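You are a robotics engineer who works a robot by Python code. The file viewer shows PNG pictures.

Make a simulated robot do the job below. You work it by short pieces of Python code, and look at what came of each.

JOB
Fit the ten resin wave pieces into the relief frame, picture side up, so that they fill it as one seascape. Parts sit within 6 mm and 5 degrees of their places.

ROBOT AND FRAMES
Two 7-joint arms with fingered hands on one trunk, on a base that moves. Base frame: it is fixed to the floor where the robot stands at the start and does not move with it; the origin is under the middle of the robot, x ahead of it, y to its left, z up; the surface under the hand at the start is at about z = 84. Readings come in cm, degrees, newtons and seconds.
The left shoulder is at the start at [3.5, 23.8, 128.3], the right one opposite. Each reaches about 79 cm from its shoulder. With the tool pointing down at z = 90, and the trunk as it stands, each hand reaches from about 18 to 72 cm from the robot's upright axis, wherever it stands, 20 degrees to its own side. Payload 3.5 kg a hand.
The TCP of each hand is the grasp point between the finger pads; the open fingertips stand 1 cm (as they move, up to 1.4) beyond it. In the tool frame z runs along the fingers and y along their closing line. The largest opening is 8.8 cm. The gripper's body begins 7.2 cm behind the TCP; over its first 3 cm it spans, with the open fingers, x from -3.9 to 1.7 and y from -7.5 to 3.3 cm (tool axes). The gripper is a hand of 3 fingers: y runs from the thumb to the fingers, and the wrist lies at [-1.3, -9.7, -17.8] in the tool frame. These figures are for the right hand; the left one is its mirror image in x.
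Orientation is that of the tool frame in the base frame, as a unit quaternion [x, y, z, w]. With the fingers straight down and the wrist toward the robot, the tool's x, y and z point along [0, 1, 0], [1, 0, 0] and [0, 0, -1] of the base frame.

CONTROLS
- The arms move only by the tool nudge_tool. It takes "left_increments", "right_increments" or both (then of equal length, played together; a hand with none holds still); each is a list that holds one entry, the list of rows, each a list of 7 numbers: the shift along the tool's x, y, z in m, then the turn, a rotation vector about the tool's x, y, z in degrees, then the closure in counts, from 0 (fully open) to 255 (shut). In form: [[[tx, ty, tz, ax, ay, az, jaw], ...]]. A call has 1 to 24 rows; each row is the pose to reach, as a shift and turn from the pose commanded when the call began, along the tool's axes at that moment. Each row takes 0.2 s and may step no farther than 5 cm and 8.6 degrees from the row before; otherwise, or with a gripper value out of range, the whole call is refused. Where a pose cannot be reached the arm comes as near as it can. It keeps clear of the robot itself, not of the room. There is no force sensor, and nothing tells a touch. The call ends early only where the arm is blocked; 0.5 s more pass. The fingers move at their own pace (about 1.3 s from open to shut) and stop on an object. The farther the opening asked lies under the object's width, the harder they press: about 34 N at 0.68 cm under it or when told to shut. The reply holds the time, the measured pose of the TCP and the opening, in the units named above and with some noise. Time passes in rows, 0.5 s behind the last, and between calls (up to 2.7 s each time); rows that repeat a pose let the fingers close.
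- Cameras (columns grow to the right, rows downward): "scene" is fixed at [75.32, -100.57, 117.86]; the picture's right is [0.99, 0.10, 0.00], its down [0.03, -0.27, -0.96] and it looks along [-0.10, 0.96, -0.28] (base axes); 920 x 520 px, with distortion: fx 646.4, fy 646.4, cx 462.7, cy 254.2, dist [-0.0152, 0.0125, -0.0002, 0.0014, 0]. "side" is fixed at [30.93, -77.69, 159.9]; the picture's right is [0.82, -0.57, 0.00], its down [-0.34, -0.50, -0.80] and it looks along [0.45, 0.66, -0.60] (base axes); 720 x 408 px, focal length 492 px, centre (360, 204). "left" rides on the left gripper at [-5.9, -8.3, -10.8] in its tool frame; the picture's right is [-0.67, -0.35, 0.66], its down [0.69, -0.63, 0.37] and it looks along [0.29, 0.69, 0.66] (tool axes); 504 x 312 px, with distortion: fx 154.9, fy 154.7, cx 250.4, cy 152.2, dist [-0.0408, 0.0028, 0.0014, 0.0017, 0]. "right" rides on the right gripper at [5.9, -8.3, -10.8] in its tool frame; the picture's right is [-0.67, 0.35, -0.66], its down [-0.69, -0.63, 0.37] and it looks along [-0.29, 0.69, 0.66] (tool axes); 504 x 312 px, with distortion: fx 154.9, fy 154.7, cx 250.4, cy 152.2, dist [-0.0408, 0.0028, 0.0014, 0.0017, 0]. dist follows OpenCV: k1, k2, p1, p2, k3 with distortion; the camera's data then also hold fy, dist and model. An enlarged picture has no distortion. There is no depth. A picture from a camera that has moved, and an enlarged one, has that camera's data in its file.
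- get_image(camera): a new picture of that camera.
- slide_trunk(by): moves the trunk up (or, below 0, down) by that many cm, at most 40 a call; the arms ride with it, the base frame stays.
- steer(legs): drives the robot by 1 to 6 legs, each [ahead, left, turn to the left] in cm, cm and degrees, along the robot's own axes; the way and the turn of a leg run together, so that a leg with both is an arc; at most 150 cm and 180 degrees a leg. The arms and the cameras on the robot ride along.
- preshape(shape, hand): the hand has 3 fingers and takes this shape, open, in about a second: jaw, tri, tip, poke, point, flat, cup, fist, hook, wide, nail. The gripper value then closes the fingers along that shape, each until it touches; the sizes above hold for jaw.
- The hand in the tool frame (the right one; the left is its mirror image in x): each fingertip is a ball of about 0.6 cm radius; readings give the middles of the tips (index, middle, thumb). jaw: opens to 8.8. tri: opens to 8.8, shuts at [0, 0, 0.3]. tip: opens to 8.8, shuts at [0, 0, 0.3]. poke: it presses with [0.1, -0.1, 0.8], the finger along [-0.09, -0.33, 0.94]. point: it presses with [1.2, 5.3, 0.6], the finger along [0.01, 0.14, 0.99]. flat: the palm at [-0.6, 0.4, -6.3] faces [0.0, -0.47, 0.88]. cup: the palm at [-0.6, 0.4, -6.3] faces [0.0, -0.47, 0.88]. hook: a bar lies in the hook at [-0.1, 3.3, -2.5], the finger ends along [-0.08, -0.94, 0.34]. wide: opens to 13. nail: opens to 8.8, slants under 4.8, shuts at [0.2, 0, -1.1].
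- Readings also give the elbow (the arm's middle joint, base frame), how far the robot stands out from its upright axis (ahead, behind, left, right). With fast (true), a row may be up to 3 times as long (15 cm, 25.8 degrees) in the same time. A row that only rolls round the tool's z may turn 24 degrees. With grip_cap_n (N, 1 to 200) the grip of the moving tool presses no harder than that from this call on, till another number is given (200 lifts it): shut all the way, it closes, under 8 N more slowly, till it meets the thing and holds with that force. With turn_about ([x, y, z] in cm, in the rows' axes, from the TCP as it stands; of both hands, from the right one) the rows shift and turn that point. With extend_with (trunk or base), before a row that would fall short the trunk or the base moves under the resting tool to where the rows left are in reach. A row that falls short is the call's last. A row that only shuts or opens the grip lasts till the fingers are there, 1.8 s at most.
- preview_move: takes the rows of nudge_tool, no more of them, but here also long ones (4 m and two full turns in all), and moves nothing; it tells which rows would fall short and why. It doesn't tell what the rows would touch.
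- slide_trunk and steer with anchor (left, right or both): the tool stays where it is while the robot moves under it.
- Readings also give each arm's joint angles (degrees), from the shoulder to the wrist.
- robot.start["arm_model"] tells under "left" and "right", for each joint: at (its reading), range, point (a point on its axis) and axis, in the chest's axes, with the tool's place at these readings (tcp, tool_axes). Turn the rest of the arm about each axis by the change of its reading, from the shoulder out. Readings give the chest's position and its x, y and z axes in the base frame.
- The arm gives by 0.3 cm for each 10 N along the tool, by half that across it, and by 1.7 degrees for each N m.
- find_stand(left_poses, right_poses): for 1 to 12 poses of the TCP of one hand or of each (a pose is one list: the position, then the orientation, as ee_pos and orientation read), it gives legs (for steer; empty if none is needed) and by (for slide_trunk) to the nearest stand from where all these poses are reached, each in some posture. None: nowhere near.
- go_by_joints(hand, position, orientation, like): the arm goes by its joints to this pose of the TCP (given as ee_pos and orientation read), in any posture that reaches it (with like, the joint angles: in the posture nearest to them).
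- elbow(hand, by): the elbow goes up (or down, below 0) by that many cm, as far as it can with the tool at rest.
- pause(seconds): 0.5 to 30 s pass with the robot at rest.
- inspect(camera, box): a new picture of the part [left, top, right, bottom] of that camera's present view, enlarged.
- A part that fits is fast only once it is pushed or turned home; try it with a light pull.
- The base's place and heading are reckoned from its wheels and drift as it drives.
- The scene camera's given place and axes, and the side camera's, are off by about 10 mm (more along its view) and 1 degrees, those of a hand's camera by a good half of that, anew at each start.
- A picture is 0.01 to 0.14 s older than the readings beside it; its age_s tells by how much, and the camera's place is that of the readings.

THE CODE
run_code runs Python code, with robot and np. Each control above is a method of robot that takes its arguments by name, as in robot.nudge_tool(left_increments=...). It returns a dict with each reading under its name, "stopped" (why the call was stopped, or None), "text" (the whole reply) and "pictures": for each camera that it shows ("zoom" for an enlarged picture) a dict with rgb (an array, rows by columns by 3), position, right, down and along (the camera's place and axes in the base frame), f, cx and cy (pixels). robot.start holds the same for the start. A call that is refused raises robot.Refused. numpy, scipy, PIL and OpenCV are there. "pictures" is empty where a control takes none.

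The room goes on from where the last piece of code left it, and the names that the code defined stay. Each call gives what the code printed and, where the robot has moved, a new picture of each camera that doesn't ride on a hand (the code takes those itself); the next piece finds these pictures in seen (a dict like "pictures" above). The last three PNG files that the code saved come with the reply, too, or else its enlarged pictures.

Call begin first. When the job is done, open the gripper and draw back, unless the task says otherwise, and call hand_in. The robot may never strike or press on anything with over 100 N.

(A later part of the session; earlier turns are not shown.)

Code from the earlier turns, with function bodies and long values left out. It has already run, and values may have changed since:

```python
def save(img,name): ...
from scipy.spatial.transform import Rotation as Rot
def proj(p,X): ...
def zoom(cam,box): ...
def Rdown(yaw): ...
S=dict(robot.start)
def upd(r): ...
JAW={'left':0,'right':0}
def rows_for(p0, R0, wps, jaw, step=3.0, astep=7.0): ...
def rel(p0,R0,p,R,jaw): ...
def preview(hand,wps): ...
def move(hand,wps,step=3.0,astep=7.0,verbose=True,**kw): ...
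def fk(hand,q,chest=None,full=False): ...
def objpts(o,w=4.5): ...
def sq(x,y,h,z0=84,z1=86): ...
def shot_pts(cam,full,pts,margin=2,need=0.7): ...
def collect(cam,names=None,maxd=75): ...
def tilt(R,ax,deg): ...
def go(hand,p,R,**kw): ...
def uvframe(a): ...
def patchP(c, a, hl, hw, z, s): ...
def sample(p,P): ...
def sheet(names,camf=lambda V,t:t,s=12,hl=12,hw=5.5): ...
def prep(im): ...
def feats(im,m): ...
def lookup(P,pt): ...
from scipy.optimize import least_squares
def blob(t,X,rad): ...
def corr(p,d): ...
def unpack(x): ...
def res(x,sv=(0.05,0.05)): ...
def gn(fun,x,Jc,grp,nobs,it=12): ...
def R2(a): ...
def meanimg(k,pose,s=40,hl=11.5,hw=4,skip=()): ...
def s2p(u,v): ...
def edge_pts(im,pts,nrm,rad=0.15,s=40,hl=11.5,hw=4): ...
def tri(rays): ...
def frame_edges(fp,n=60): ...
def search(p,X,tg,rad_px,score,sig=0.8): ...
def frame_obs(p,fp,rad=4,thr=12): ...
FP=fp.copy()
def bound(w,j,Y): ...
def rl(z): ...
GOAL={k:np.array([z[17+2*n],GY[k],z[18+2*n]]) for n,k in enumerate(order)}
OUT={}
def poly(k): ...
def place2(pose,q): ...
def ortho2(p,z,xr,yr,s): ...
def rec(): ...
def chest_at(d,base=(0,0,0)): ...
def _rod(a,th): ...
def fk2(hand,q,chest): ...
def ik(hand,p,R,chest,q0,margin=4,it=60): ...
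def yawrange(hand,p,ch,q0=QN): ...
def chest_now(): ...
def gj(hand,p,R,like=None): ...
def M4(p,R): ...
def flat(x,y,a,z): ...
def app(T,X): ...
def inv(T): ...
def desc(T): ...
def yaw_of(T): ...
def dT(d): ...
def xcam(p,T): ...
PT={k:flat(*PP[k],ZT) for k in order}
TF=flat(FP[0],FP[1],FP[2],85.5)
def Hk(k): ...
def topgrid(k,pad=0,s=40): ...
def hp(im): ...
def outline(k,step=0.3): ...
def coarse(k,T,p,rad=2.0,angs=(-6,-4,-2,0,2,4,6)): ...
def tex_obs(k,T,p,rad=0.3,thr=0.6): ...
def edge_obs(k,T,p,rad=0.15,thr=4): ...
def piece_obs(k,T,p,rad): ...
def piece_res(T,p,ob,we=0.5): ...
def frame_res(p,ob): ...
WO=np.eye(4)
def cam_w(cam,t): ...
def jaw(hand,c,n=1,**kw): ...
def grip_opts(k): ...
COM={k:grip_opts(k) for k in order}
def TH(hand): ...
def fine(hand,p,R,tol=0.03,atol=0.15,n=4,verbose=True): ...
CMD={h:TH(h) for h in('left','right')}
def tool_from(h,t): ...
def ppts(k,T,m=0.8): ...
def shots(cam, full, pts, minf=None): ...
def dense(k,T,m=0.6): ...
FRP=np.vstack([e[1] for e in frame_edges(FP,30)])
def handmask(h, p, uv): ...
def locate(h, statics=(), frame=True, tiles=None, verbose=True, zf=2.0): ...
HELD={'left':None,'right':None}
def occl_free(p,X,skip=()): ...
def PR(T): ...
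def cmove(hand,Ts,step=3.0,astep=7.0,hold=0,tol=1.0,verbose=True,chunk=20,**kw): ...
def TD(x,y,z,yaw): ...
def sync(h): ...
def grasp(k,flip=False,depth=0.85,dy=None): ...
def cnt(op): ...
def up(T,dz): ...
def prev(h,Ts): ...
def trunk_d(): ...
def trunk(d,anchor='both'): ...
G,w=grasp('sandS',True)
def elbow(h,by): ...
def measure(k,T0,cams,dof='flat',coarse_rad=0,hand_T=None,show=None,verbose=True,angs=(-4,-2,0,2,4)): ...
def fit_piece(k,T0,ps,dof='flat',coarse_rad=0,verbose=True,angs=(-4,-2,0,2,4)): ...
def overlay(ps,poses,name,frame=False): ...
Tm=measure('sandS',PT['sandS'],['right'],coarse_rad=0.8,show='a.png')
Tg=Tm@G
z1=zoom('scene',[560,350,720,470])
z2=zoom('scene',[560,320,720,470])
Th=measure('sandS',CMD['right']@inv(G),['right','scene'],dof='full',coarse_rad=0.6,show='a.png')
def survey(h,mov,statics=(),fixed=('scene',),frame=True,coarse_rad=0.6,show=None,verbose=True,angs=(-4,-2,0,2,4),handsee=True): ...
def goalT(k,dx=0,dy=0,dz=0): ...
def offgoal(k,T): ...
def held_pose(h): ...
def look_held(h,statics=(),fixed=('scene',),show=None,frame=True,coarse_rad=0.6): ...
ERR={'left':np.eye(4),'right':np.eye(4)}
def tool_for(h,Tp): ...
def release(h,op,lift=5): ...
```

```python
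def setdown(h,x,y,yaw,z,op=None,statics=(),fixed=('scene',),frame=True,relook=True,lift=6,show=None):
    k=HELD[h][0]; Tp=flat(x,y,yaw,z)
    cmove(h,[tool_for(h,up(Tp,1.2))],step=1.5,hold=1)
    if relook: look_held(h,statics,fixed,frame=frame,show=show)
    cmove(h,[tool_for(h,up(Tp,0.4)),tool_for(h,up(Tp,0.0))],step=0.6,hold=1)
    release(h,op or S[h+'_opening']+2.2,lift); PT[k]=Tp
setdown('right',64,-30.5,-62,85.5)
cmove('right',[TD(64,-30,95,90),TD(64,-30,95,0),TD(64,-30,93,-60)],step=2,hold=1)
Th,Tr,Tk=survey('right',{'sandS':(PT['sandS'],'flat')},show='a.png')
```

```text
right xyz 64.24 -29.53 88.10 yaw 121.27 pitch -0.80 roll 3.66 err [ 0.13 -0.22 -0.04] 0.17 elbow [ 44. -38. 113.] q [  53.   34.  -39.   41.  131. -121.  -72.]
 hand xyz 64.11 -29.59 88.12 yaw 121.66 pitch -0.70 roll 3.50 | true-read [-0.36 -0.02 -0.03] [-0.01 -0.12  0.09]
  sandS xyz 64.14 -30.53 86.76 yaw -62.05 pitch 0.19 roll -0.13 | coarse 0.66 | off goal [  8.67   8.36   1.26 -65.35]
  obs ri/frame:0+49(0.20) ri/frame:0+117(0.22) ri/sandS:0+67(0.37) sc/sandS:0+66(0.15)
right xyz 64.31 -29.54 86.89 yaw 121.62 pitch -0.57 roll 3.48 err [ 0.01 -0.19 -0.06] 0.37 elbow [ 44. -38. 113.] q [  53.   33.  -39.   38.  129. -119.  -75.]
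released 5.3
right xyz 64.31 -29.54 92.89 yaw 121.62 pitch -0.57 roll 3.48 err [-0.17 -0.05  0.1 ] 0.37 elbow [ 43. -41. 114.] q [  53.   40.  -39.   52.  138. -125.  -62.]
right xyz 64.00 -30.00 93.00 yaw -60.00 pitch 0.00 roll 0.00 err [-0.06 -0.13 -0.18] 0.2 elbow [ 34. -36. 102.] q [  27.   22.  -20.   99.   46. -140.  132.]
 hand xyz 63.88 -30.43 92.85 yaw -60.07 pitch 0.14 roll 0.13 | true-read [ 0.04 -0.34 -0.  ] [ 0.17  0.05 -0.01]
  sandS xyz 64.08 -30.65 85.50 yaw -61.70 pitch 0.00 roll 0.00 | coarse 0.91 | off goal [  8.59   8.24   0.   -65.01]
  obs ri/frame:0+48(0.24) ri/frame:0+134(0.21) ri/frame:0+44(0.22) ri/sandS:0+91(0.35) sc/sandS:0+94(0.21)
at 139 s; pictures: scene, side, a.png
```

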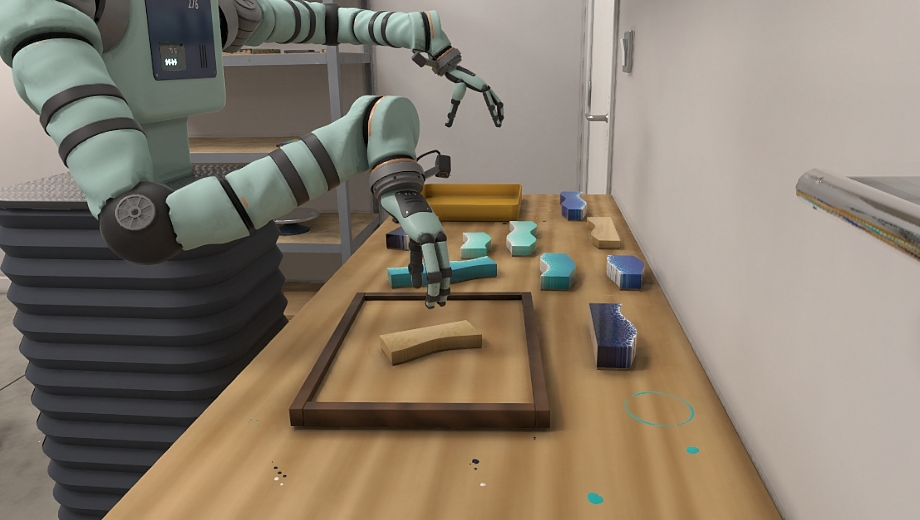

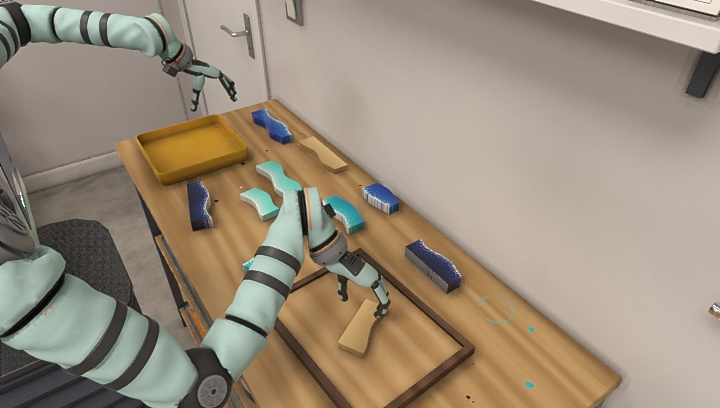

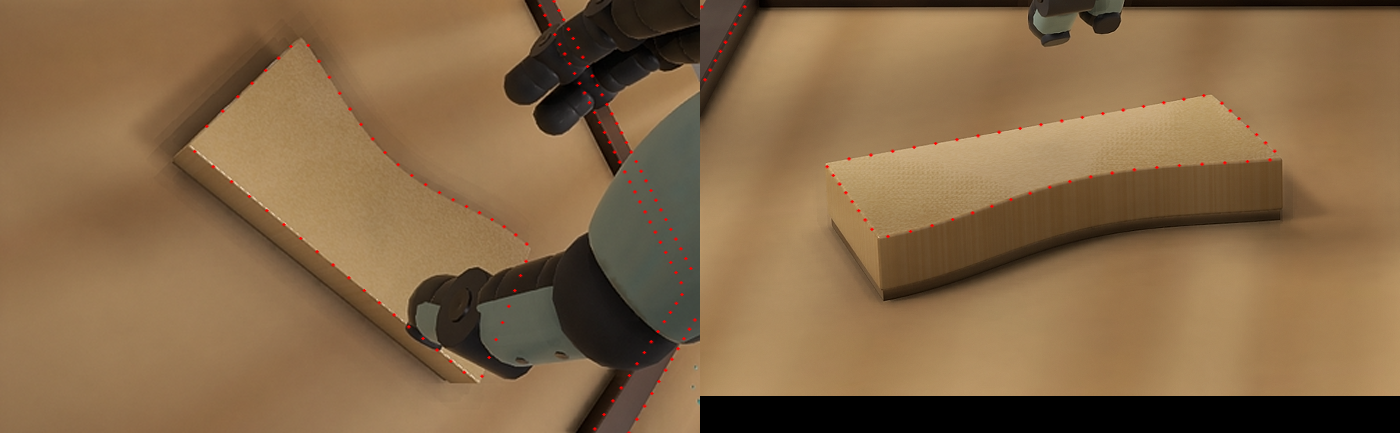

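```python
GY_={'navyL':-0.1,'navyS':0.1,'blueL':-0.25,'blueS':0.15,'tealL':-0.15,'tealS':0.0,'mintL':0.1,'mintS':0.1,'sandL':-0.1,'sandS':0.1}
def grasp2(h,k,flip,depth):
    return grasp(k,flip,depth,GY_[k]+0.1*(1 if h=='right' else -1)*(-1 if flip else 1))
def hover(h,k,flip=False,depth=0.85,extra=2.0,dz=3.5,via=(),statics=(),fixed=('scene',),frame=True,show=None,coarse_rad=0.8):
    G,w=grasp2(h,k,flip,depth); JAW[h]=cnt(w+extra)
    Tg=inv(WO)@PT[k]@G
    assert prev(h,list(via)+[up(Tg,dz),Tg])
    cmove(h,list(via)+[up(Tg,dz)],step=2,hold=1); sync(h)
    Th,Tr,Tk=survey(h,{k:(PT[k],'flat')},statics,fixed,frame,coarse_rad,show); ERR[h]=Th@inv(inv(WO)@Tr)
    return G,w
def grab(h,k,G,w,force=25,lift=4):
    Tg=inv(ERR[h])@PT[k]@G
    cmove(h,[up(Tg,2.2),Tg],step=1,hold=1)
    jaw(h,255,2,grip_cap_n=force); print('grip',S[h+'_opening'],'expected',round(w,2),S[h+'_fingertips'])
    assert abs(S[h+'_opening']-(w-0.5))<0.6
    HELD[h]=(k,inv(G))
    cmove(h,[up(Tg,0.8),up(Tg,lift)],step=1,hold=1); print('after lift',S[h+'_opening'])
G,w=hover('right','sandS',depth=0.8)
grab('right','sandS',G,w)
look_held('right')
ERR['right']=np.eye(4)
Tt=tool_for('right',goalT('sandS',2.0,0.2,1.5))
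cmove('right',[up(Tt,2),Tt],step=2,hold=1)
look_held('right',show='a.png')
```

```text
right xyz 63.89 -30.14 90.30 yaw -58.66 pitch 0.00 roll 0.00 err [-0.13 -0.3  -0.29] 0.17 elbow [ 33. -37. 102.] q [  26.   24.  -24.   96.   43. -132.  130.]
 hand xyz 63.82 -30.62 90.11 yaw -58.72 pitch 0.03 roll -0.05 | true-read [ 0.04 -0.35  0.08] [0.1  0.03 0.09]
  sandS xyz 64.07 -30.65 85.50 yaw -61.83 pitch 0.00 roll 0.00 | coarse 0.86 | off goal [  8.59   8.25   0.   -65.13]
  obs ri/frame:0+49(0.01) ri/frame:0+119(0.25) ri/frame:0+23(0.05) ri/sandS:0+78(0.38) sc/sandS:0+94(0.50)
right xyz 63.84 -29.78 86.71 yaw -58.88 pitch -0.10 roll -0.03 err [-0.   -0.18  0.13] 0.18 elbow [ 34. -37. 102.] q [  26.   25.  -29.   92.   40. -124.  131.]
grip 2.98 expected 3.83 [[0.55, 2.03, 0.36], [-0.91, 2.13, 0.32], [0.15, -2.49, 0.27]]
right xyz 63.84 -29.78 90.71 yaw -58.88 pitch -0.10 roll -0.03 err [ 0.06 -0.09  0.2 ] 0.18 elbow [ 34. -36. 103.] q [  27.   24.  -24.   97.   44. -135.  132.]
after lift 2.8
 hand xyz 63.85 -29.93 90.94 yaw -58.88 pitch -0.12 roll 0.12 | true-read [ 0.05 -0.14  0.03] [ 0.06 -0.17 -0.02]
  sandS xyz 63.82 -30.13 89.52 yaw -62.65 pitch 0.02 roll 1.68 | coarse 0.53 | off goal [  8.36   8.78   4.02 -65.95]
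  obs ri/frame:0+47(0.24) ri/frame:0+125(0.19) ri/frame:0+28(0.18) ri/sandS:0+45(0.24) sc/sandS:0+78(0.25)
right xyz 57.77 -38.90 88.42 yaw 7.07 pitch -0.04 roll -1.56 err [ 0.08 -0.06 -0.19] 0.06 elbow [ 24. -54. 114.] q [ 11.  68. -33. 109.  51. -53.  52.]
 hand xyz 57.94 -38.98 88.34 yaw 7.15 pitch -0.03 roll -1.54 | true-read [ 0.06  0.07 -0.07] [-0.03 -0.03 -0.05]
  sandS xyz 58.08 -39.09 86.95 yaw 4.03 pitch 0.02 roll 0.22 | coarse 0.79 | off goal [2.13 0.16 1.45 0.73]
  obs ri/frame:0+48(0.00) ri/frame:0+15(0.02) ri/frame:0+96(0.02) ri/frame:0+39(0.03) ri/sandS:0+55(0.19) sc/sandS:0+82(0.26)
at 147 s; pictures: scene, side, a.png
```

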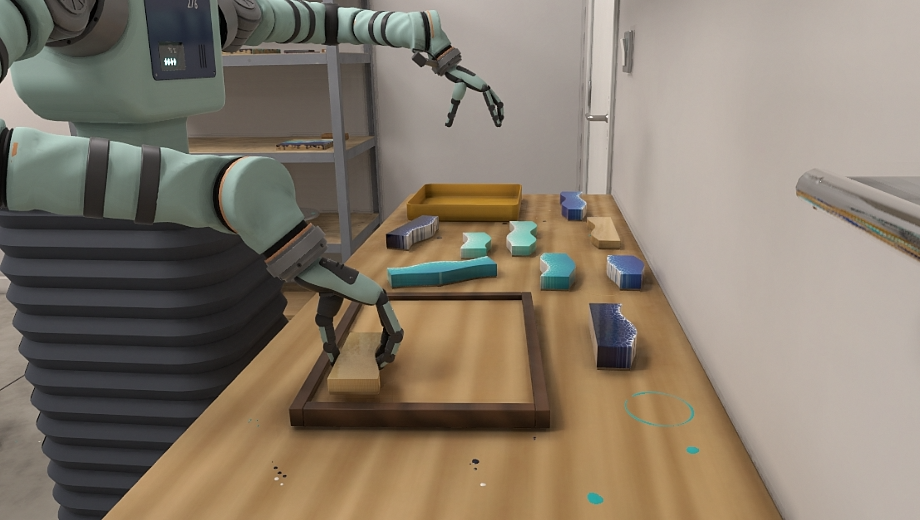

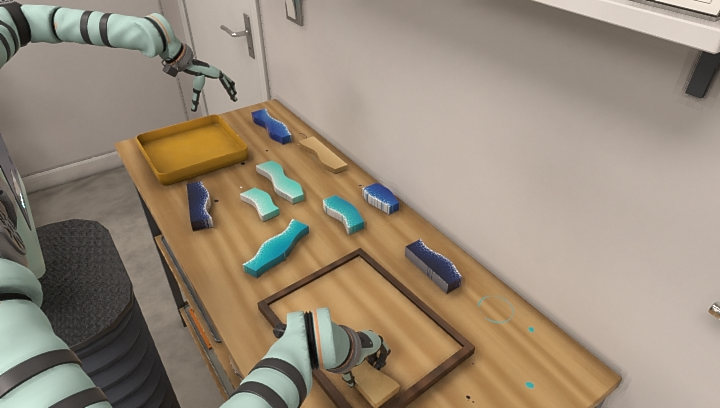

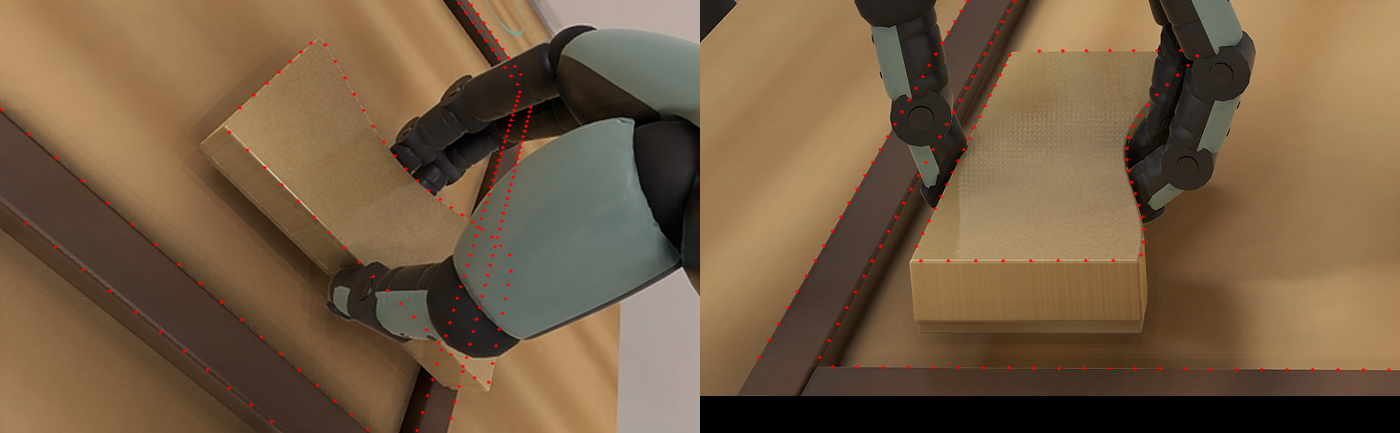

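```python
def servo(h,Tp,statics=(),show=None,step=0.6,look=True):
    cmove(h,[tool_for(h,Tp)],step=step,astep=3,hold=1,verbose=False)
    if look: return look_held(h,statics,show=show,coarse_rad=0)
servo('right',goalT('sandS',2.0,0.1,0.9))
servo('right',goalT('sandS',2.0,0.05,0.3))
servo('right',goalT('sandS',2.0,0.02,0.0),show='a.png')
```

```text
hand xyz 57.74 -39.03 87.74 yaw 6.59 pitch -0.06 roll -1.55 | true-read [ 0.03 -0.04 -0.09] [-0.03 -0.01 -0.08]
  sandS xyz 57.86 -39.12 86.39 yaw 2.68 pitch 0.10 roll 0.44 | coarse 0.00 | off goal [ 1.91  0.14  0.89 -0.62]
  obs ri/frame:0+45(0.02) ri/frame:0+14(0.22) ri/frame:0+90(0.01) ri/frame:0+32(0.04) ri/sandS:0+60(0.21) sc/sandS:0+82(0.33)
 hand xyz 57.83 -39.12 87.18 yaw 7.16 pitch -0.21 roll -1.90 | true-read [ 0.16 -0.02  0.01] [-0.1   0.04  0.01]
  sandS xyz 57.97 -39.22 85.81 yaw 3.12 pitch -0.34 roll 0.05 | coarse 0.00 | off goal [ 2.02  0.03  0.31 -0.18]
  obs ri/frame:0+41(0.03) ri/frame:0+15(0.01) ri/frame:0+84(0.01) ri/frame:0+37(0.19) ri/sandS:0+64(0.16) sc/sandS:0+72(1.06)
 hand xyz 57.85 -39.14 86.87 yaw 7.10 pitch -0.26 roll -1.91 | true-read [ 0.15 -0.02 -0.05] [-0.   -0.03 -0.04]
  sandS xyz 57.97 -39.24 85.50 yaw 3.07 pitch -0.05 roll 0.20 | coarse 0.00 | off goal [ 2.01  0.01  0.   -0.23]
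  obs ri/frame:0+37(0.02) ri/frame:0+14(0.00) ri/frame:0+84(0.04) ri/frame:0+32(0.05) ri/sandS:0+67(0.15) sc/sandS:0+70(0.59)
at 149 s; pictures: scene, side, a.png
```

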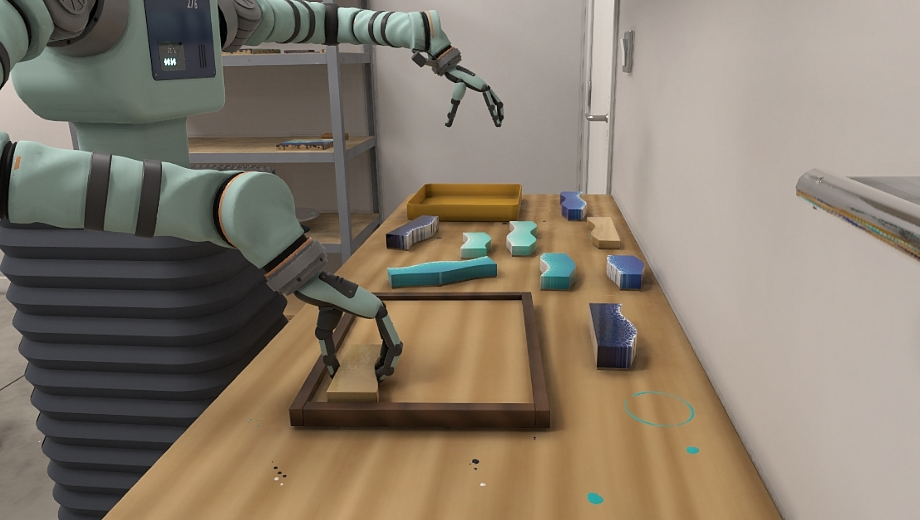

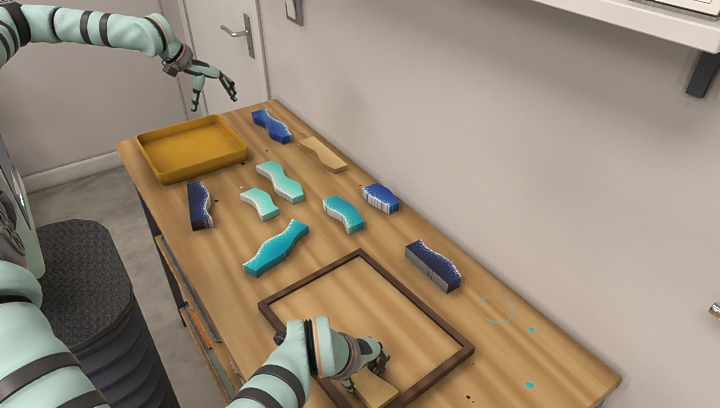

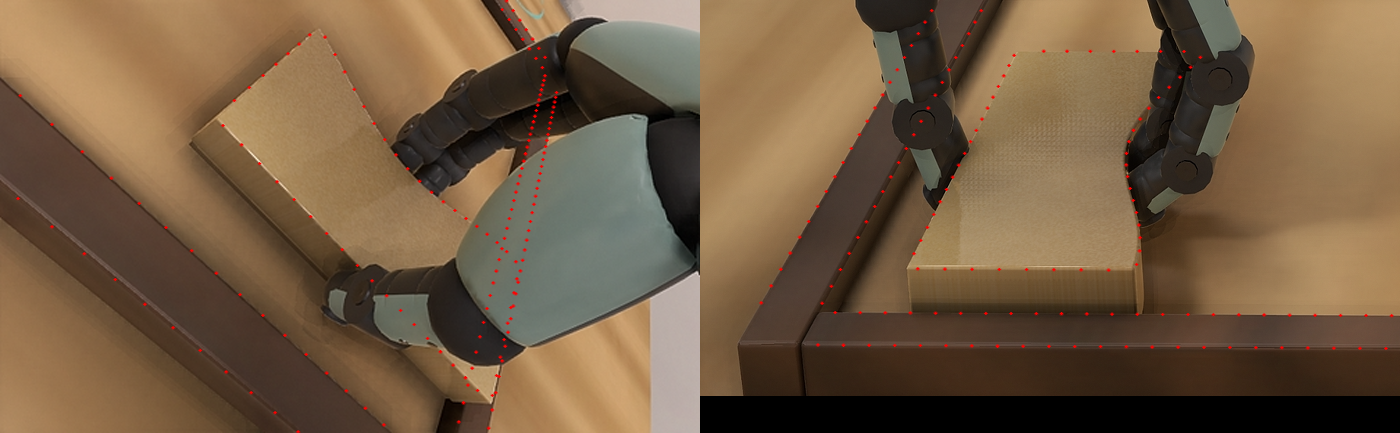

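```python
release('right',w+0.8,lift=4)
jaw('right',0,2); print(S['right_fingertips'])
def face_clear(k,q,side='t'):
    c=OUT[k][side]; Y=np.linspace(c[0,1],c[-1,1],400); X=np.interp(Y,c[:,1],c[:,0]); d=np.hypot(q[0]-X,q[1]-Y).min()
    return d*np.sign((q[0]-np.interp(q[1],Y,X))*(1 if side=='t' else -1))
def push_pose(h,k,hz,tiltdeg=17,dy=0,Y=None):
    # tool pose (piece frame) with both open fingers touching the deep side at height hz
    tips=np.array(S[h+'_fingertips'])[:2]; mid=tips.mean(0); Y=COM[k][1]+dy if Y is None else Y
    def mkT(v):
        R=Rot.from_euler('z',v[1],degrees=True)*Rot.from_euler('y',tiltdeg,degrees=True)*Rdown(0)
        return M4(np.array([v[0],Y,hz])-R.apply(mid),R)
    so=least_squares(lambda v:[face_clear(k,q)-0.6 for q in app(mkT(v),tips)],[3.2,0],x_scale=[0.1,1],diff_step=None)
    return mkT(so.x),so.x
def shift(T,dx=0,dy=0,dz=0):
    T=T.copy(); T[:3,3]+=TF[:3,:3]@np.array([dx,dy,dz]); return T
Gp,v=push_pose('right','sandS',1.0); print(v,app(Gp,S['right_fingertips']))
Tq=inv(ERR['right'])@PT['sandS']@Gp
print(prev('right',[shift(Tq,0.6,0,3),shift(Tq,0.6),shift(Tq,-2.2)]))
cmove('right',[shift(Tq,0.6,0,3.5),shift(Tq,0.6,0,2)],step=1.5,hold=1); sync('right')
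Th,Tr,Tk=survey('right',{'sandS':(PT['sandS'],'flat')},show='a.png'); ERR['right']=Th@inv(Tr)
```

```text
released 4.66
right xyz 57.69 -39.12 90.92 yaw 7.15 pitch -0.24 roll -1.91 err [ 0.22 -0.06 -0.06] 0.1 elbow [ 24. -54. 116.] q [ 11.  71. -31. 112.  54. -55.  54.]
[[0.49, 4.81, 0.39], [-0.94, 5.06, 0.33], [0.0, -5.14, 0.07]]
[ 2.037 -1.934] [[ 1.933  0.598  1.008]
 [ 2.141 -0.84   0.992]
 [-7.5    0.427  4.223]]
True
right xyz 55.84 -39.07 90.34 yaw 1.24 pitch 16.98 roll 0.22 err [ 0.08  0.12 -0.09] 0.35 elbow [ 27. -54. 117.] q [ 22.  71. -38. 107.  76. -74.  59.]
 hand xyz 56.10 -39.12 90.17 yaw 0.99 pitch 17.25 roll 0.01 | true-read [ 0.21 -0.11 -0.1 ] [-0.06  0.03 -0.1 ]
  sandS xyz 57.93 -39.24 85.50 yaw 3.31 pitch -0.05 roll 0.20 | coarse 0.78 | off goal [1.97 0.01 0.   0.01]
  obs ri/frame:0+19(0.23) ri/frame:0+14(0.21) ri/frame:0+85(0.03) ri/frame:0+25(0.05) ri/sandS:0+80(0.52) sc/sandS:0+80(0.43)
at 154 s; pictures: scene, side, a.png
```

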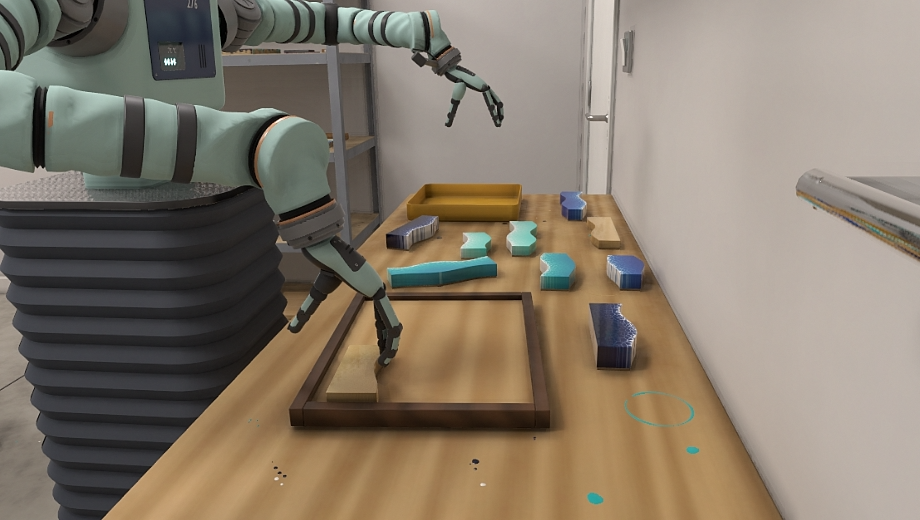

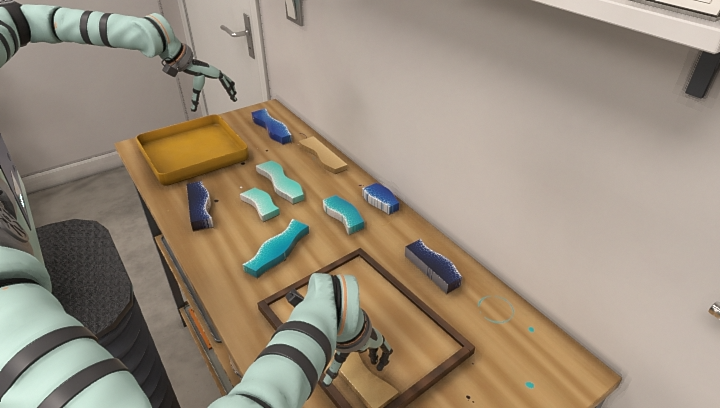

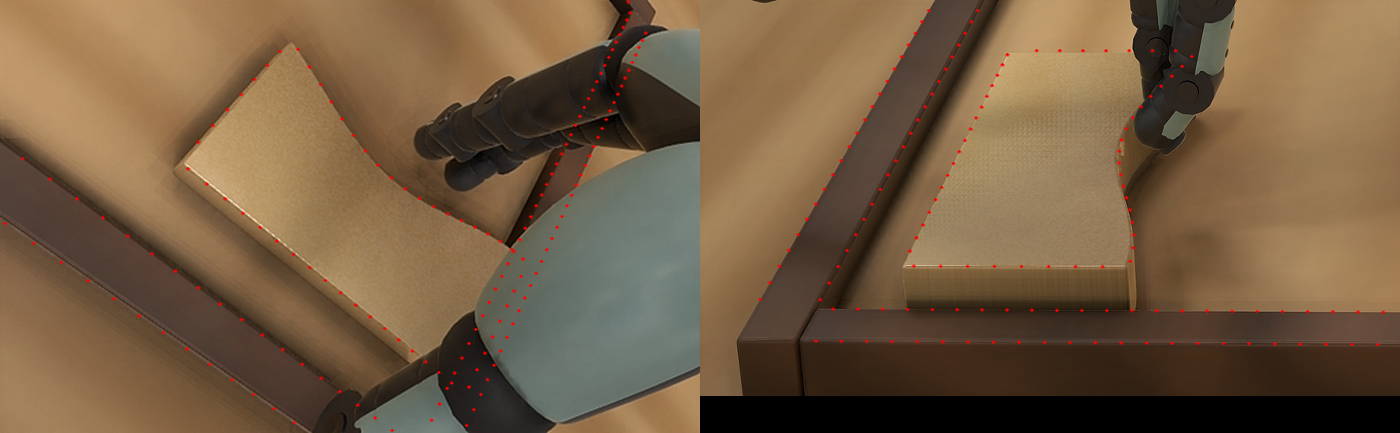

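```python
def level(T,z): return flat(T[0,3],T[1,3],yaw_of(T),z)
PT['sandS']=level(PT['sandS'],85.5)
Tq=inv(ERR['right'])@PT['sandS']@Gp
cmove('right',[shift(Tq,0.6),shift(Tq,-1.5)],step=0.5,hold=1)
def check(h,k,show=None,pred=None,statics=(),cr=0.6):
    Th,Tr,Tk=survey(h,{k:(pred if pred is not None else PT[k],'flat')},statics=statics,show=show,coarse_rad=cr); return Th,Tr
check('right','sandS',pred=shift(PT['sandS'],-1.5)); print(S['right_fingertips'])
o=offgoal('sandS',PT['sandS'])
cmove('right',[shift(CMD['right'],-o[0]-0.2)],step=0.3,hold=1)
check('right','sandS','a.png',pred=goalT('sandS')); print(S['right_fingertips'])
```

```text
right xyz 53.65 -39.10 88.39 yaw 1.49 pitch 16.97 roll 0.06 err [ 0.12 -0.01 -0.03] 0.32 elbow [ 26. -54. 117.] q [ 18.  71. -38. 109.  72. -70.  59.]
 hand xyz 53.83 -39.24 88.38 yaw 1.65 pitch 17.33 roll -0.07 | true-read [ 0.17 -0.17  0.09] [-0.04  0.12  0.2 ]
  sandS xyz 56.25 -39.41 85.50 yaw 2.69 pitch 0.00 roll 0.00 | coarse 0.77 | off goal [ 0.28 -0.06  0.   -0.61]
  obs ri/frame:0+22(0.26) ri/frame:0+72(0.01) ri/frame:0+20(0.82) ri/sandS:0+72(0.22) sc/sandS:0+83(0.58)
[[0.49, 4.81, 0.39], [-0.94, 5.06, 0.33], [0.0, -5.14, 0.07]]
right xyz 53.17 -39.13 88.39 yaw 1.49 pitch 16.97 roll 0.06 err [ 0.22 -0.12 -0.12] 0.32 elbow [ 25. -55. 117.] q [ 17.  72. -38. 110.  71. -70.  59.]
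 hand xyz 53.40 -39.30 88.38 yaw 1.66 pitch 17.27 roll 0.01 | true-read [ 0.12 -0.1   0.02] [0.05 0.09 0.02]
  sandS xyz 55.95 -39.42 85.50 yaw 3.28 pitch 0.00 roll 0.00 | coarse 0.80 | off goal [-0.01 -0.05  0.   -0.02]
  obs ri/frame:0+22(0.23) ri/frame:0+4(0.47) ri/frame:0+79(0.08) ri/frame:0+7(0.72) ri/sandS:0+74(0.17) sc/sandS:0+77(0.35)
[[0.46, 4.91, 0.21], [-0.9, 5.12, 0.27], [0.0, -5.14, 0.07]]
at 157 s; pictures: scene, side, a.png
```

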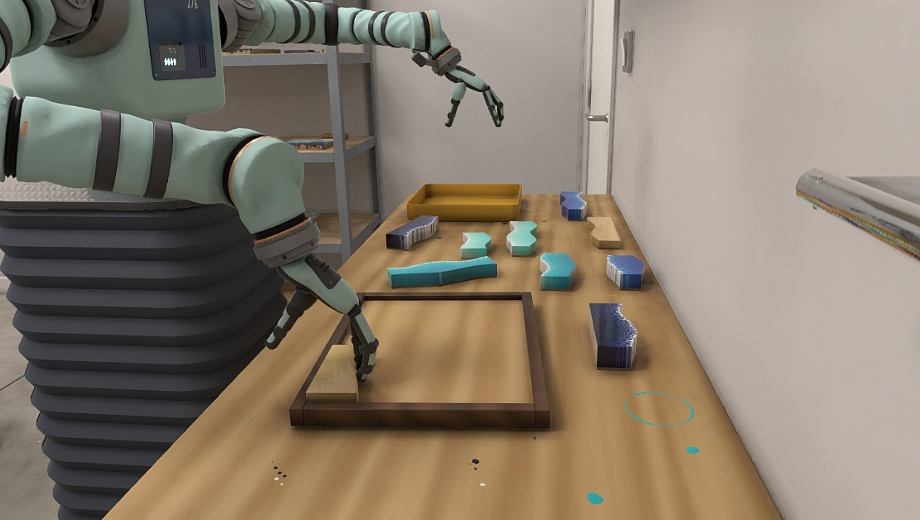

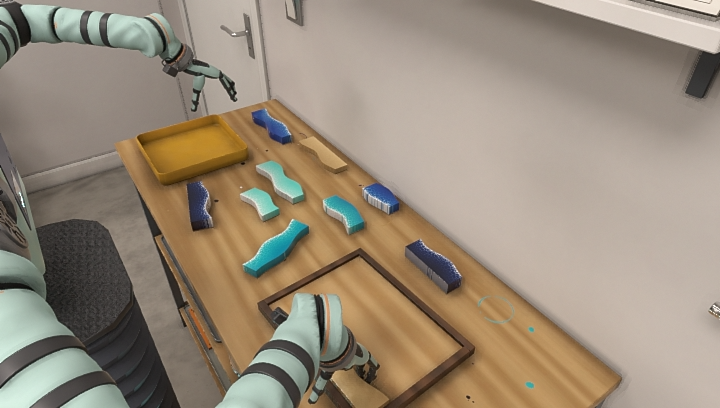

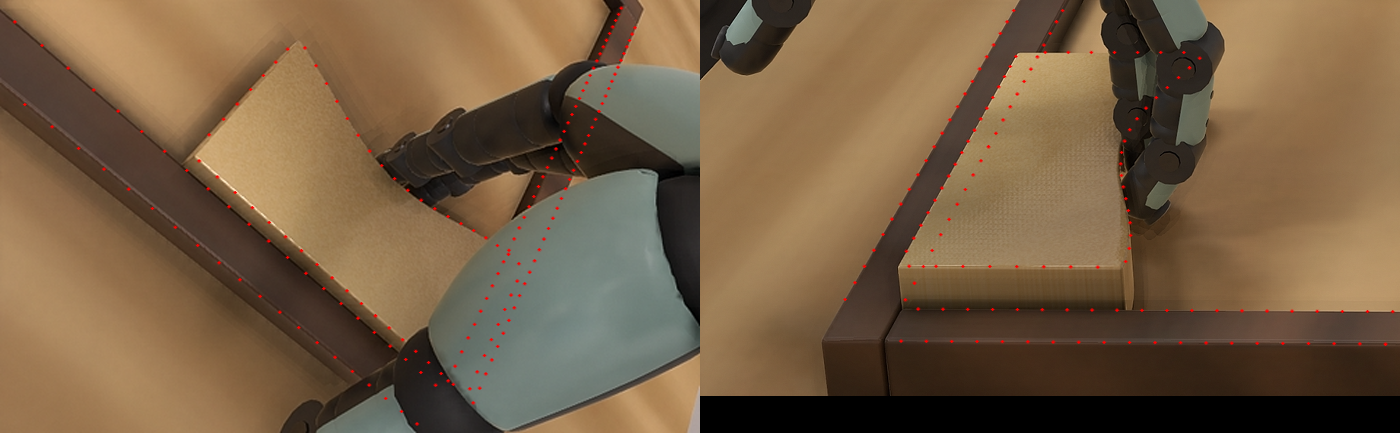

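```python
cmove('right',[shift(CMD['right'],0.8),shift(CMD['right'],1,0,6),TD(68,-46,106,0)],step=2.5)
sync('left'); cmove('left',[TD(76,28,100,0)])
trunk(-23)
ERR['left']=np.eye(4)
Gp,v=push_pose('left','sandL',1.05,0) # only for the tips' layout
def pull_pose(h,k,hz,side):
    tips=np.array(S[h+'_fingertips'])[:2]; mid=tips.mean(0); Y=COM[k][1]
    def mkT(v):
        R=Rdown(v[1]); return M4(np.array([v[0],Y,hz])-R.apply(mid),R)
    so=least_squares(lambda v:[face_clear(k,q,side)-0.6 for q in app(mkT(v),tips)],[3.2,0] if side=='t' else [-3.0,180],x_scale=[0.1,1])
    return mkT(so.x)
Gp=pull_pose('left','sandL',1.1,'b'); Tq=PT['sandL']@Gp; print(desc(Tq@inv(TD(0,0,0,0))),app(Tq,S['left_fingertips']))
def wsh(T,dx=0,dy=0,dz=0): T=T.copy(); T[:3,3]+=[dx,dy,dz]; return T
assert prev('left',[wsh(Tq,0.5,0,3),wsh(Tq,0.5),wsh(Tq,-4)])
cmove('left',[wsh(Tq,-2,0,6),wsh(Tq,0.4,0,2.5)],step=2,hold=1); sync('left')
Th,Tr,Tk=survey('left',{'sandL':(PT['sandL'],'flat')},statics=['blueS'],fixed=('scene','side'),frame=False,show='a.png'); ERR['left']=Th@inv(Tr)
```

```text
right xyz 68.00 -46.00 106.00 yaw 0.00 pitch 0.00 roll 0.00 err [ 0.19  0.02 -0.06] 0.53 elbow [ 31. -55. 122.] q [ 36.  76. -28.  93.  87. -71.  42.]
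left xyz 76.00 28.00 100.00 yaw 0.00 pitch 0.00 roll 0.00 err [ 0.12 -0.14  0.19] 0.42 elbow [ 40.  42. 120.] q [ 55.  58. -51.  82.  72. -67.  57.]
trunk -23.0 None [] L [76.13, 28.1, 100.38] [ 45.  45. 107.] R [68.15, -46.04, 106.14] [ 33. -55. 112.]
xyz 88.10 25.74 85.39 yaw 6.09 pitch 0.00 roll 0.00 [[92.959 25.753 85.155]
 [92.982 27.133 85.045]
 [83.179 25.232 85.305]]
left xyz 88.50 25.74 87.89 yaw 6.09 pitch 0.00 roll 0.00 err [ 0.12 -0.17  0.23] 0.28 elbow [ 53.  37. 101.] q [ 83.  56. -47.  71.  81. -85.  61.]
 hand xyz 88.66 25.35 87.94 yaw 5.78 pitch 0.07 roll -0.04 | true-read [ 0.13 -0.22  0.04] [-0.    0.01 -0.03]
  sandL xyz 90.18 26.40 84.00 yaw 179.01 pitch 0.00 roll 0.00 | coarse 1.00 | off goal [ 38.11  48.74  -1.5  175.8 ]
  obs le/blueS:0+0(0.00) le/sandL:0+104(0.04) sc/sandL:0+151(0.24) si/sandL:0+136(0.22)
at 168 s; pictures: scene, side, a.png
```

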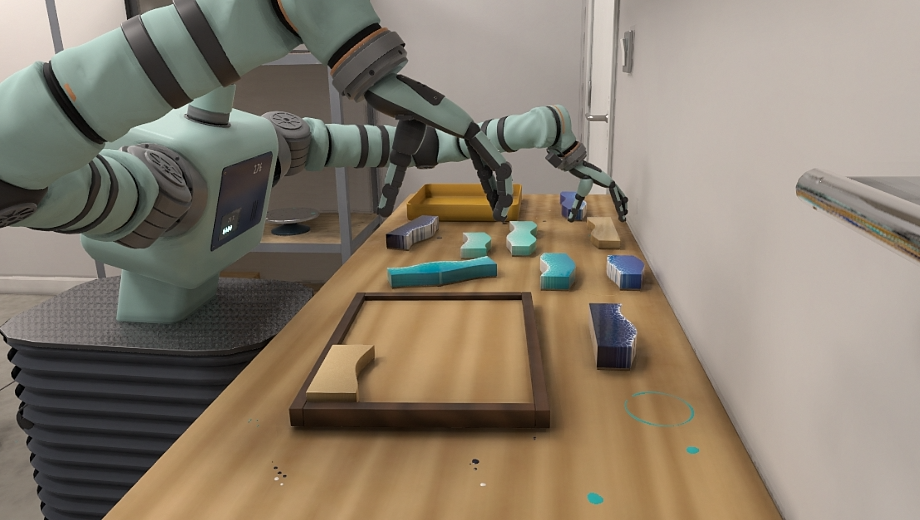

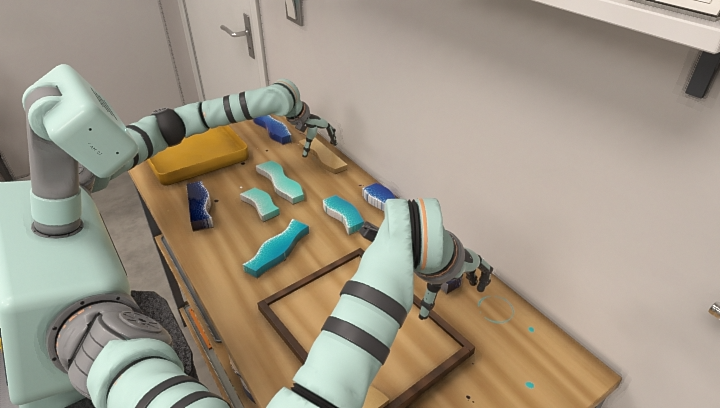

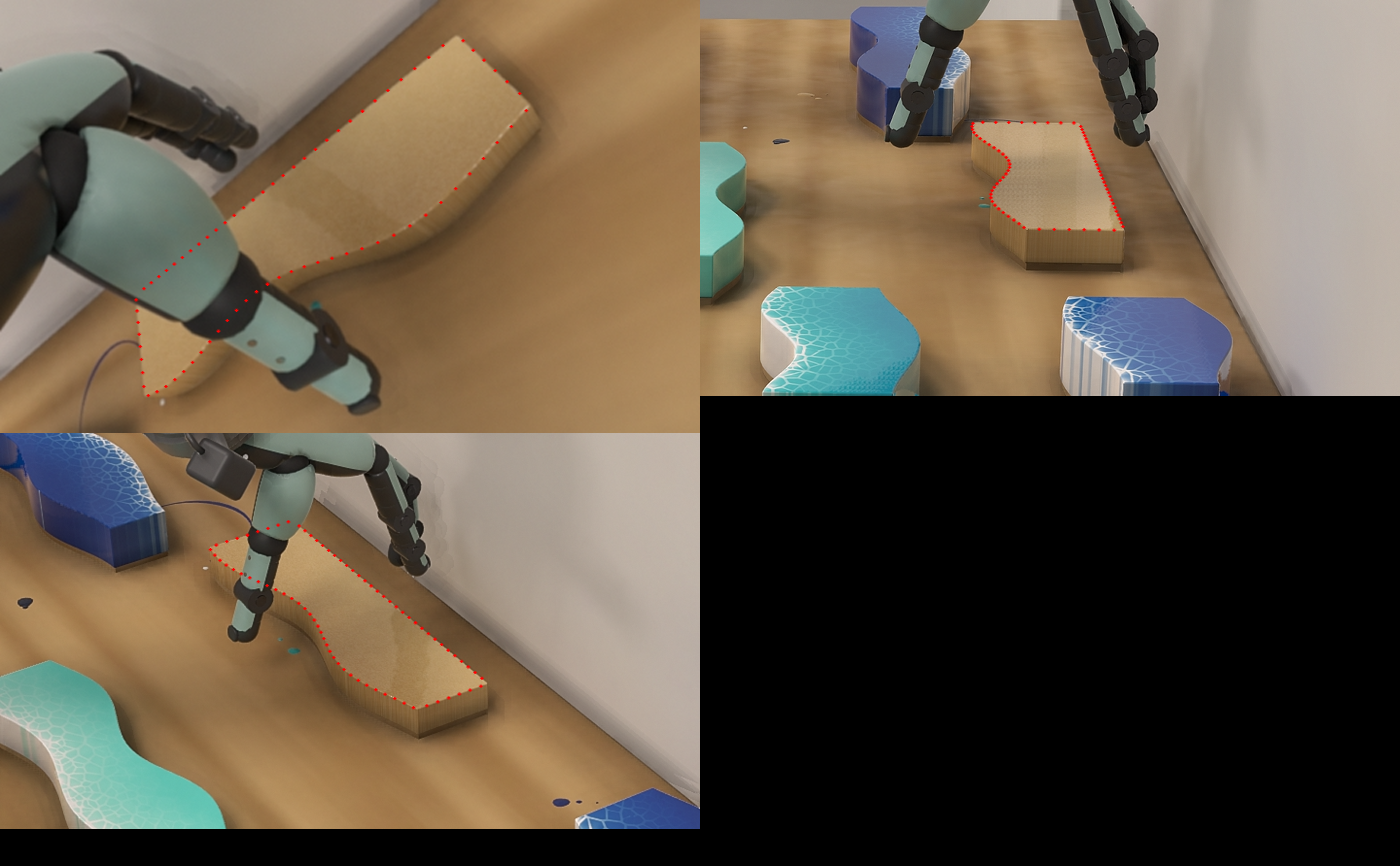

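```python
Tq=inv(ERR['left'])@PT['sandL']@Gp
cmove('left',[wsh(Tq,0.4),wsh(Tq,-3)],step=0.8,hold=1)
cmove('left',[wsh(Tq,-2.5),wsh(Tq,-2.5,0,3.5)],step=1.2)
PT['sandL']=wsh(PT['sandL'],-3)
G,w=hover('left','sandL',flip=True,depth=0.8,fixed=('scene','side'),frame=False,coarse_rad=1.0)
grab('left','sandL',G,w,force=14)
look_held('left',fixed=('scene','side'),frame=False,show='a.png')
```

```text
left xyz 84.99 25.93 85.36 yaw 6.12 pitch -0.01 roll -0.00 err [-0.06 -0.12  0.13] 0.26 elbow [ 50.  40. 100.] q [ 77.  62. -47.  83.  80. -84.  68.]
left xyz 85.49 25.93 88.86 yaw 6.12 pitch -0.01 roll -0.00 err [0.12 0.04 0.18] 0.24 elbow [ 51.  40. 101.] q [ 81.  62. -46.  81.  84. -88.  68.]
left xyz 87.39 26.45 88.80 yaw -7.32 pitch 0.00 roll 0.00 err [ 0.   -0.05  0.1 ] 0.15 elbow [ 51.  39. 101.] q [ 81.  59. -42.  72.  88. -82.  44.]
 hand xyz 87.49 26.19 88.71 yaw -7.07 pitch -0.02 roll 0.06 | true-read [-0.1  -0.23  0.01] [ 0.03  0.02 -0.07]
  sandL xyz 87.02 26.56 84.00 yaw 175.43 pitch 0.00 roll 0.00 | coarse 0.97 | off goal [ 34.97  49.08  -1.5  172.21]
  obs le/sandL:0+129(0.20) sc/sandL:0+148(0.28) si/sandL:0+141(0.23)
left xyz 87.33 26.84 85.29 yaw -10.83 pitch -0.02 roll -0.02 err [-0.11 -0.09  0.28] 0.49 elbow [51. 39. 99.] q [ 76.  59. -41.  72.  88. -76.  36.]
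grip 3.32 expected 3.96 [[-0.53, 2.15, 0.28], [0.84, 2.06, 0.36], [0.02, -2.67, 0.24]]
left xyz 87.33 26.84 89.29 yaw -10.83 pitch -0.02 roll -0.02 err [-0.16  0.02  0.17] 0.49 elbow [ 51.  39. 101.] q [ 80.  60. -41.  71.  91. -82.  38.]
after lift 3.21
 hand xyz 87.15 26.67 89.29 yaw -11.18 pitch -0.05 roll -0.36 | true-read [-0.06 -0.16 -0.12] [ 0.01  0.   -0.01]
  sandL xyz 86.68 26.63 87.87 yaw 175.75 pitch 0.42 roll -0.82 | coarse 0.64 | off goal [ 34.63  49.17   2.37 172.53]
  obs le/sandL:0+68(0.03) le/sandL:0+23(0.23) sc/sandL:0+127(0.35) si/sandL:0+122(0.25)
at 177 s; pictures: scene, side, a.png
```

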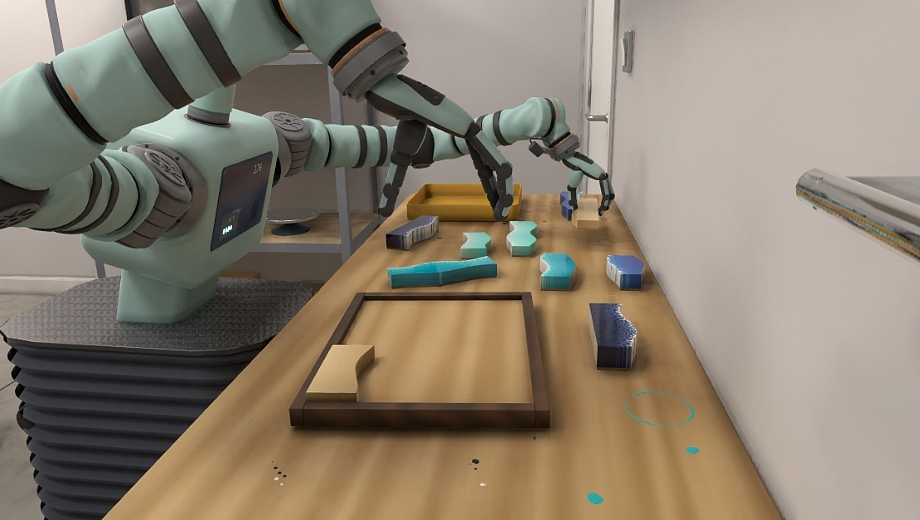

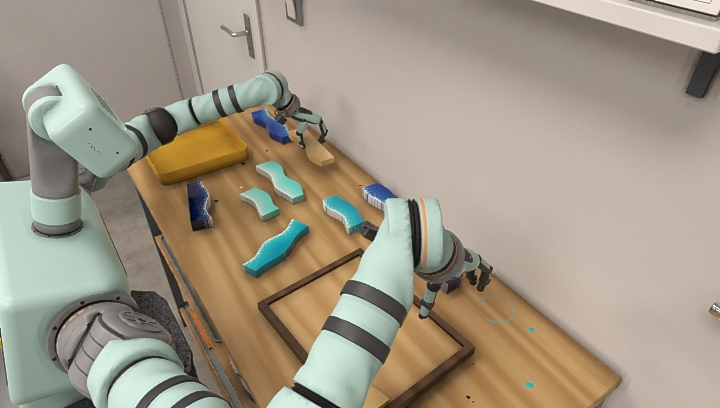

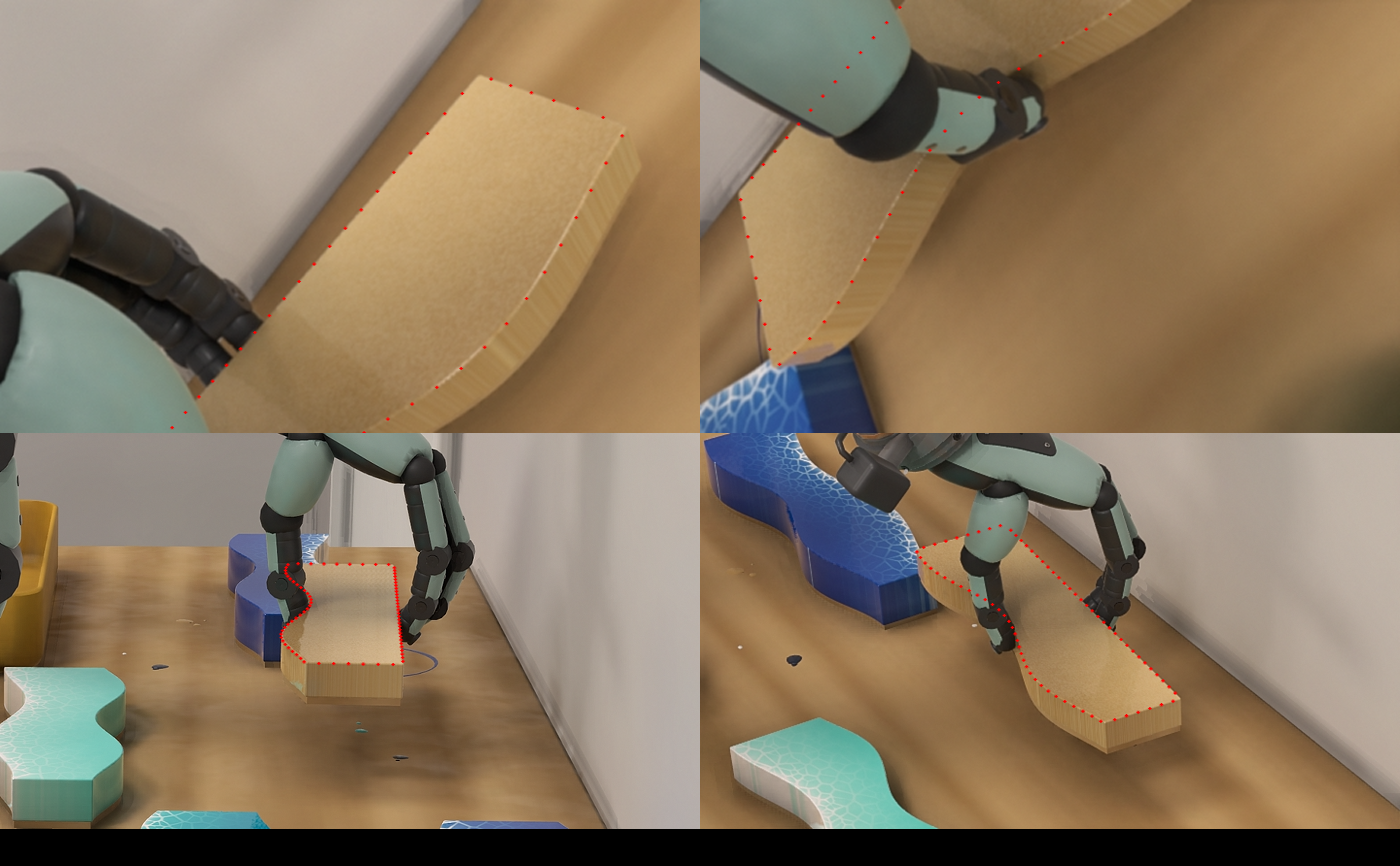

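```python
ERR['left']=np.eye(4)
cmove('left',[TD(85,26,93,-11),TD(72,14,96,-40)],step=2.5)
trunk(-12)
Tt=tool_for('left',flat(64.6,-21,82,85.5)); print(desc(Tt@inv(TD(0,0,0,0))))
assert prev('left',[TD(66,-5,96,-80),up(Tt,6),Tt])
cmove('left',[TD(66,-5,96,-80),up(Tt,7),up(Tt,3)],step=2.5,hold=1)
look_held('left',fixed=('scene','side'),show='a.png')
```

```text
left xyz 72.00 14.00 96.00 yaw -40.00 pitch 0.00 roll 0.00 err [-0.12  0.02  0.07] 0.46 elbow [ 48.  42. 104.] q [ 81.  69. -38. 109. 110. -90.  44.]
trunk -12.0 None [] L [72.03, 14.02, 95.87] [ 44.  41. 109.] R [68.34, -45.96, 106.12] [ 31. -56. 117.]
xyz 64.62 -21.48 86.91 yaw -104.93 pitch 0.27 roll -1.22
left xyz 64.62 -21.48 89.91 yaw -104.93 pitch 0.27 roll -1.22 err [-0.   -0.02  0.34] 0.33 elbow [ 50.  10. 109.] q [ 84.  -0. -54.  44. 114. -83. -30.]
 hand xyz 64.47 -21.59 90.06 yaw -105.11 pitch 0.33 roll -1.02 | true-read [-0.3  -0.13  0.02] [-0.02  0.03  0.  ]
  sandL xyz 64.41 -21.07 88.67 yaw 82.01 pitch -0.70 roll 0.18 | coarse 0.56 | off goal [ 9.73  2.79  3.17 78.8 ]
  obs le/frame:0+111(0.19) le/frame:0+43(0.15) le/sandL:0+73(0.22) le/sandL:0+16(0.28) sc/sandL:0+123(0.31) si/sandL:0+83(0.31)
at 186 s; pictures: scene, side, a.png
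```

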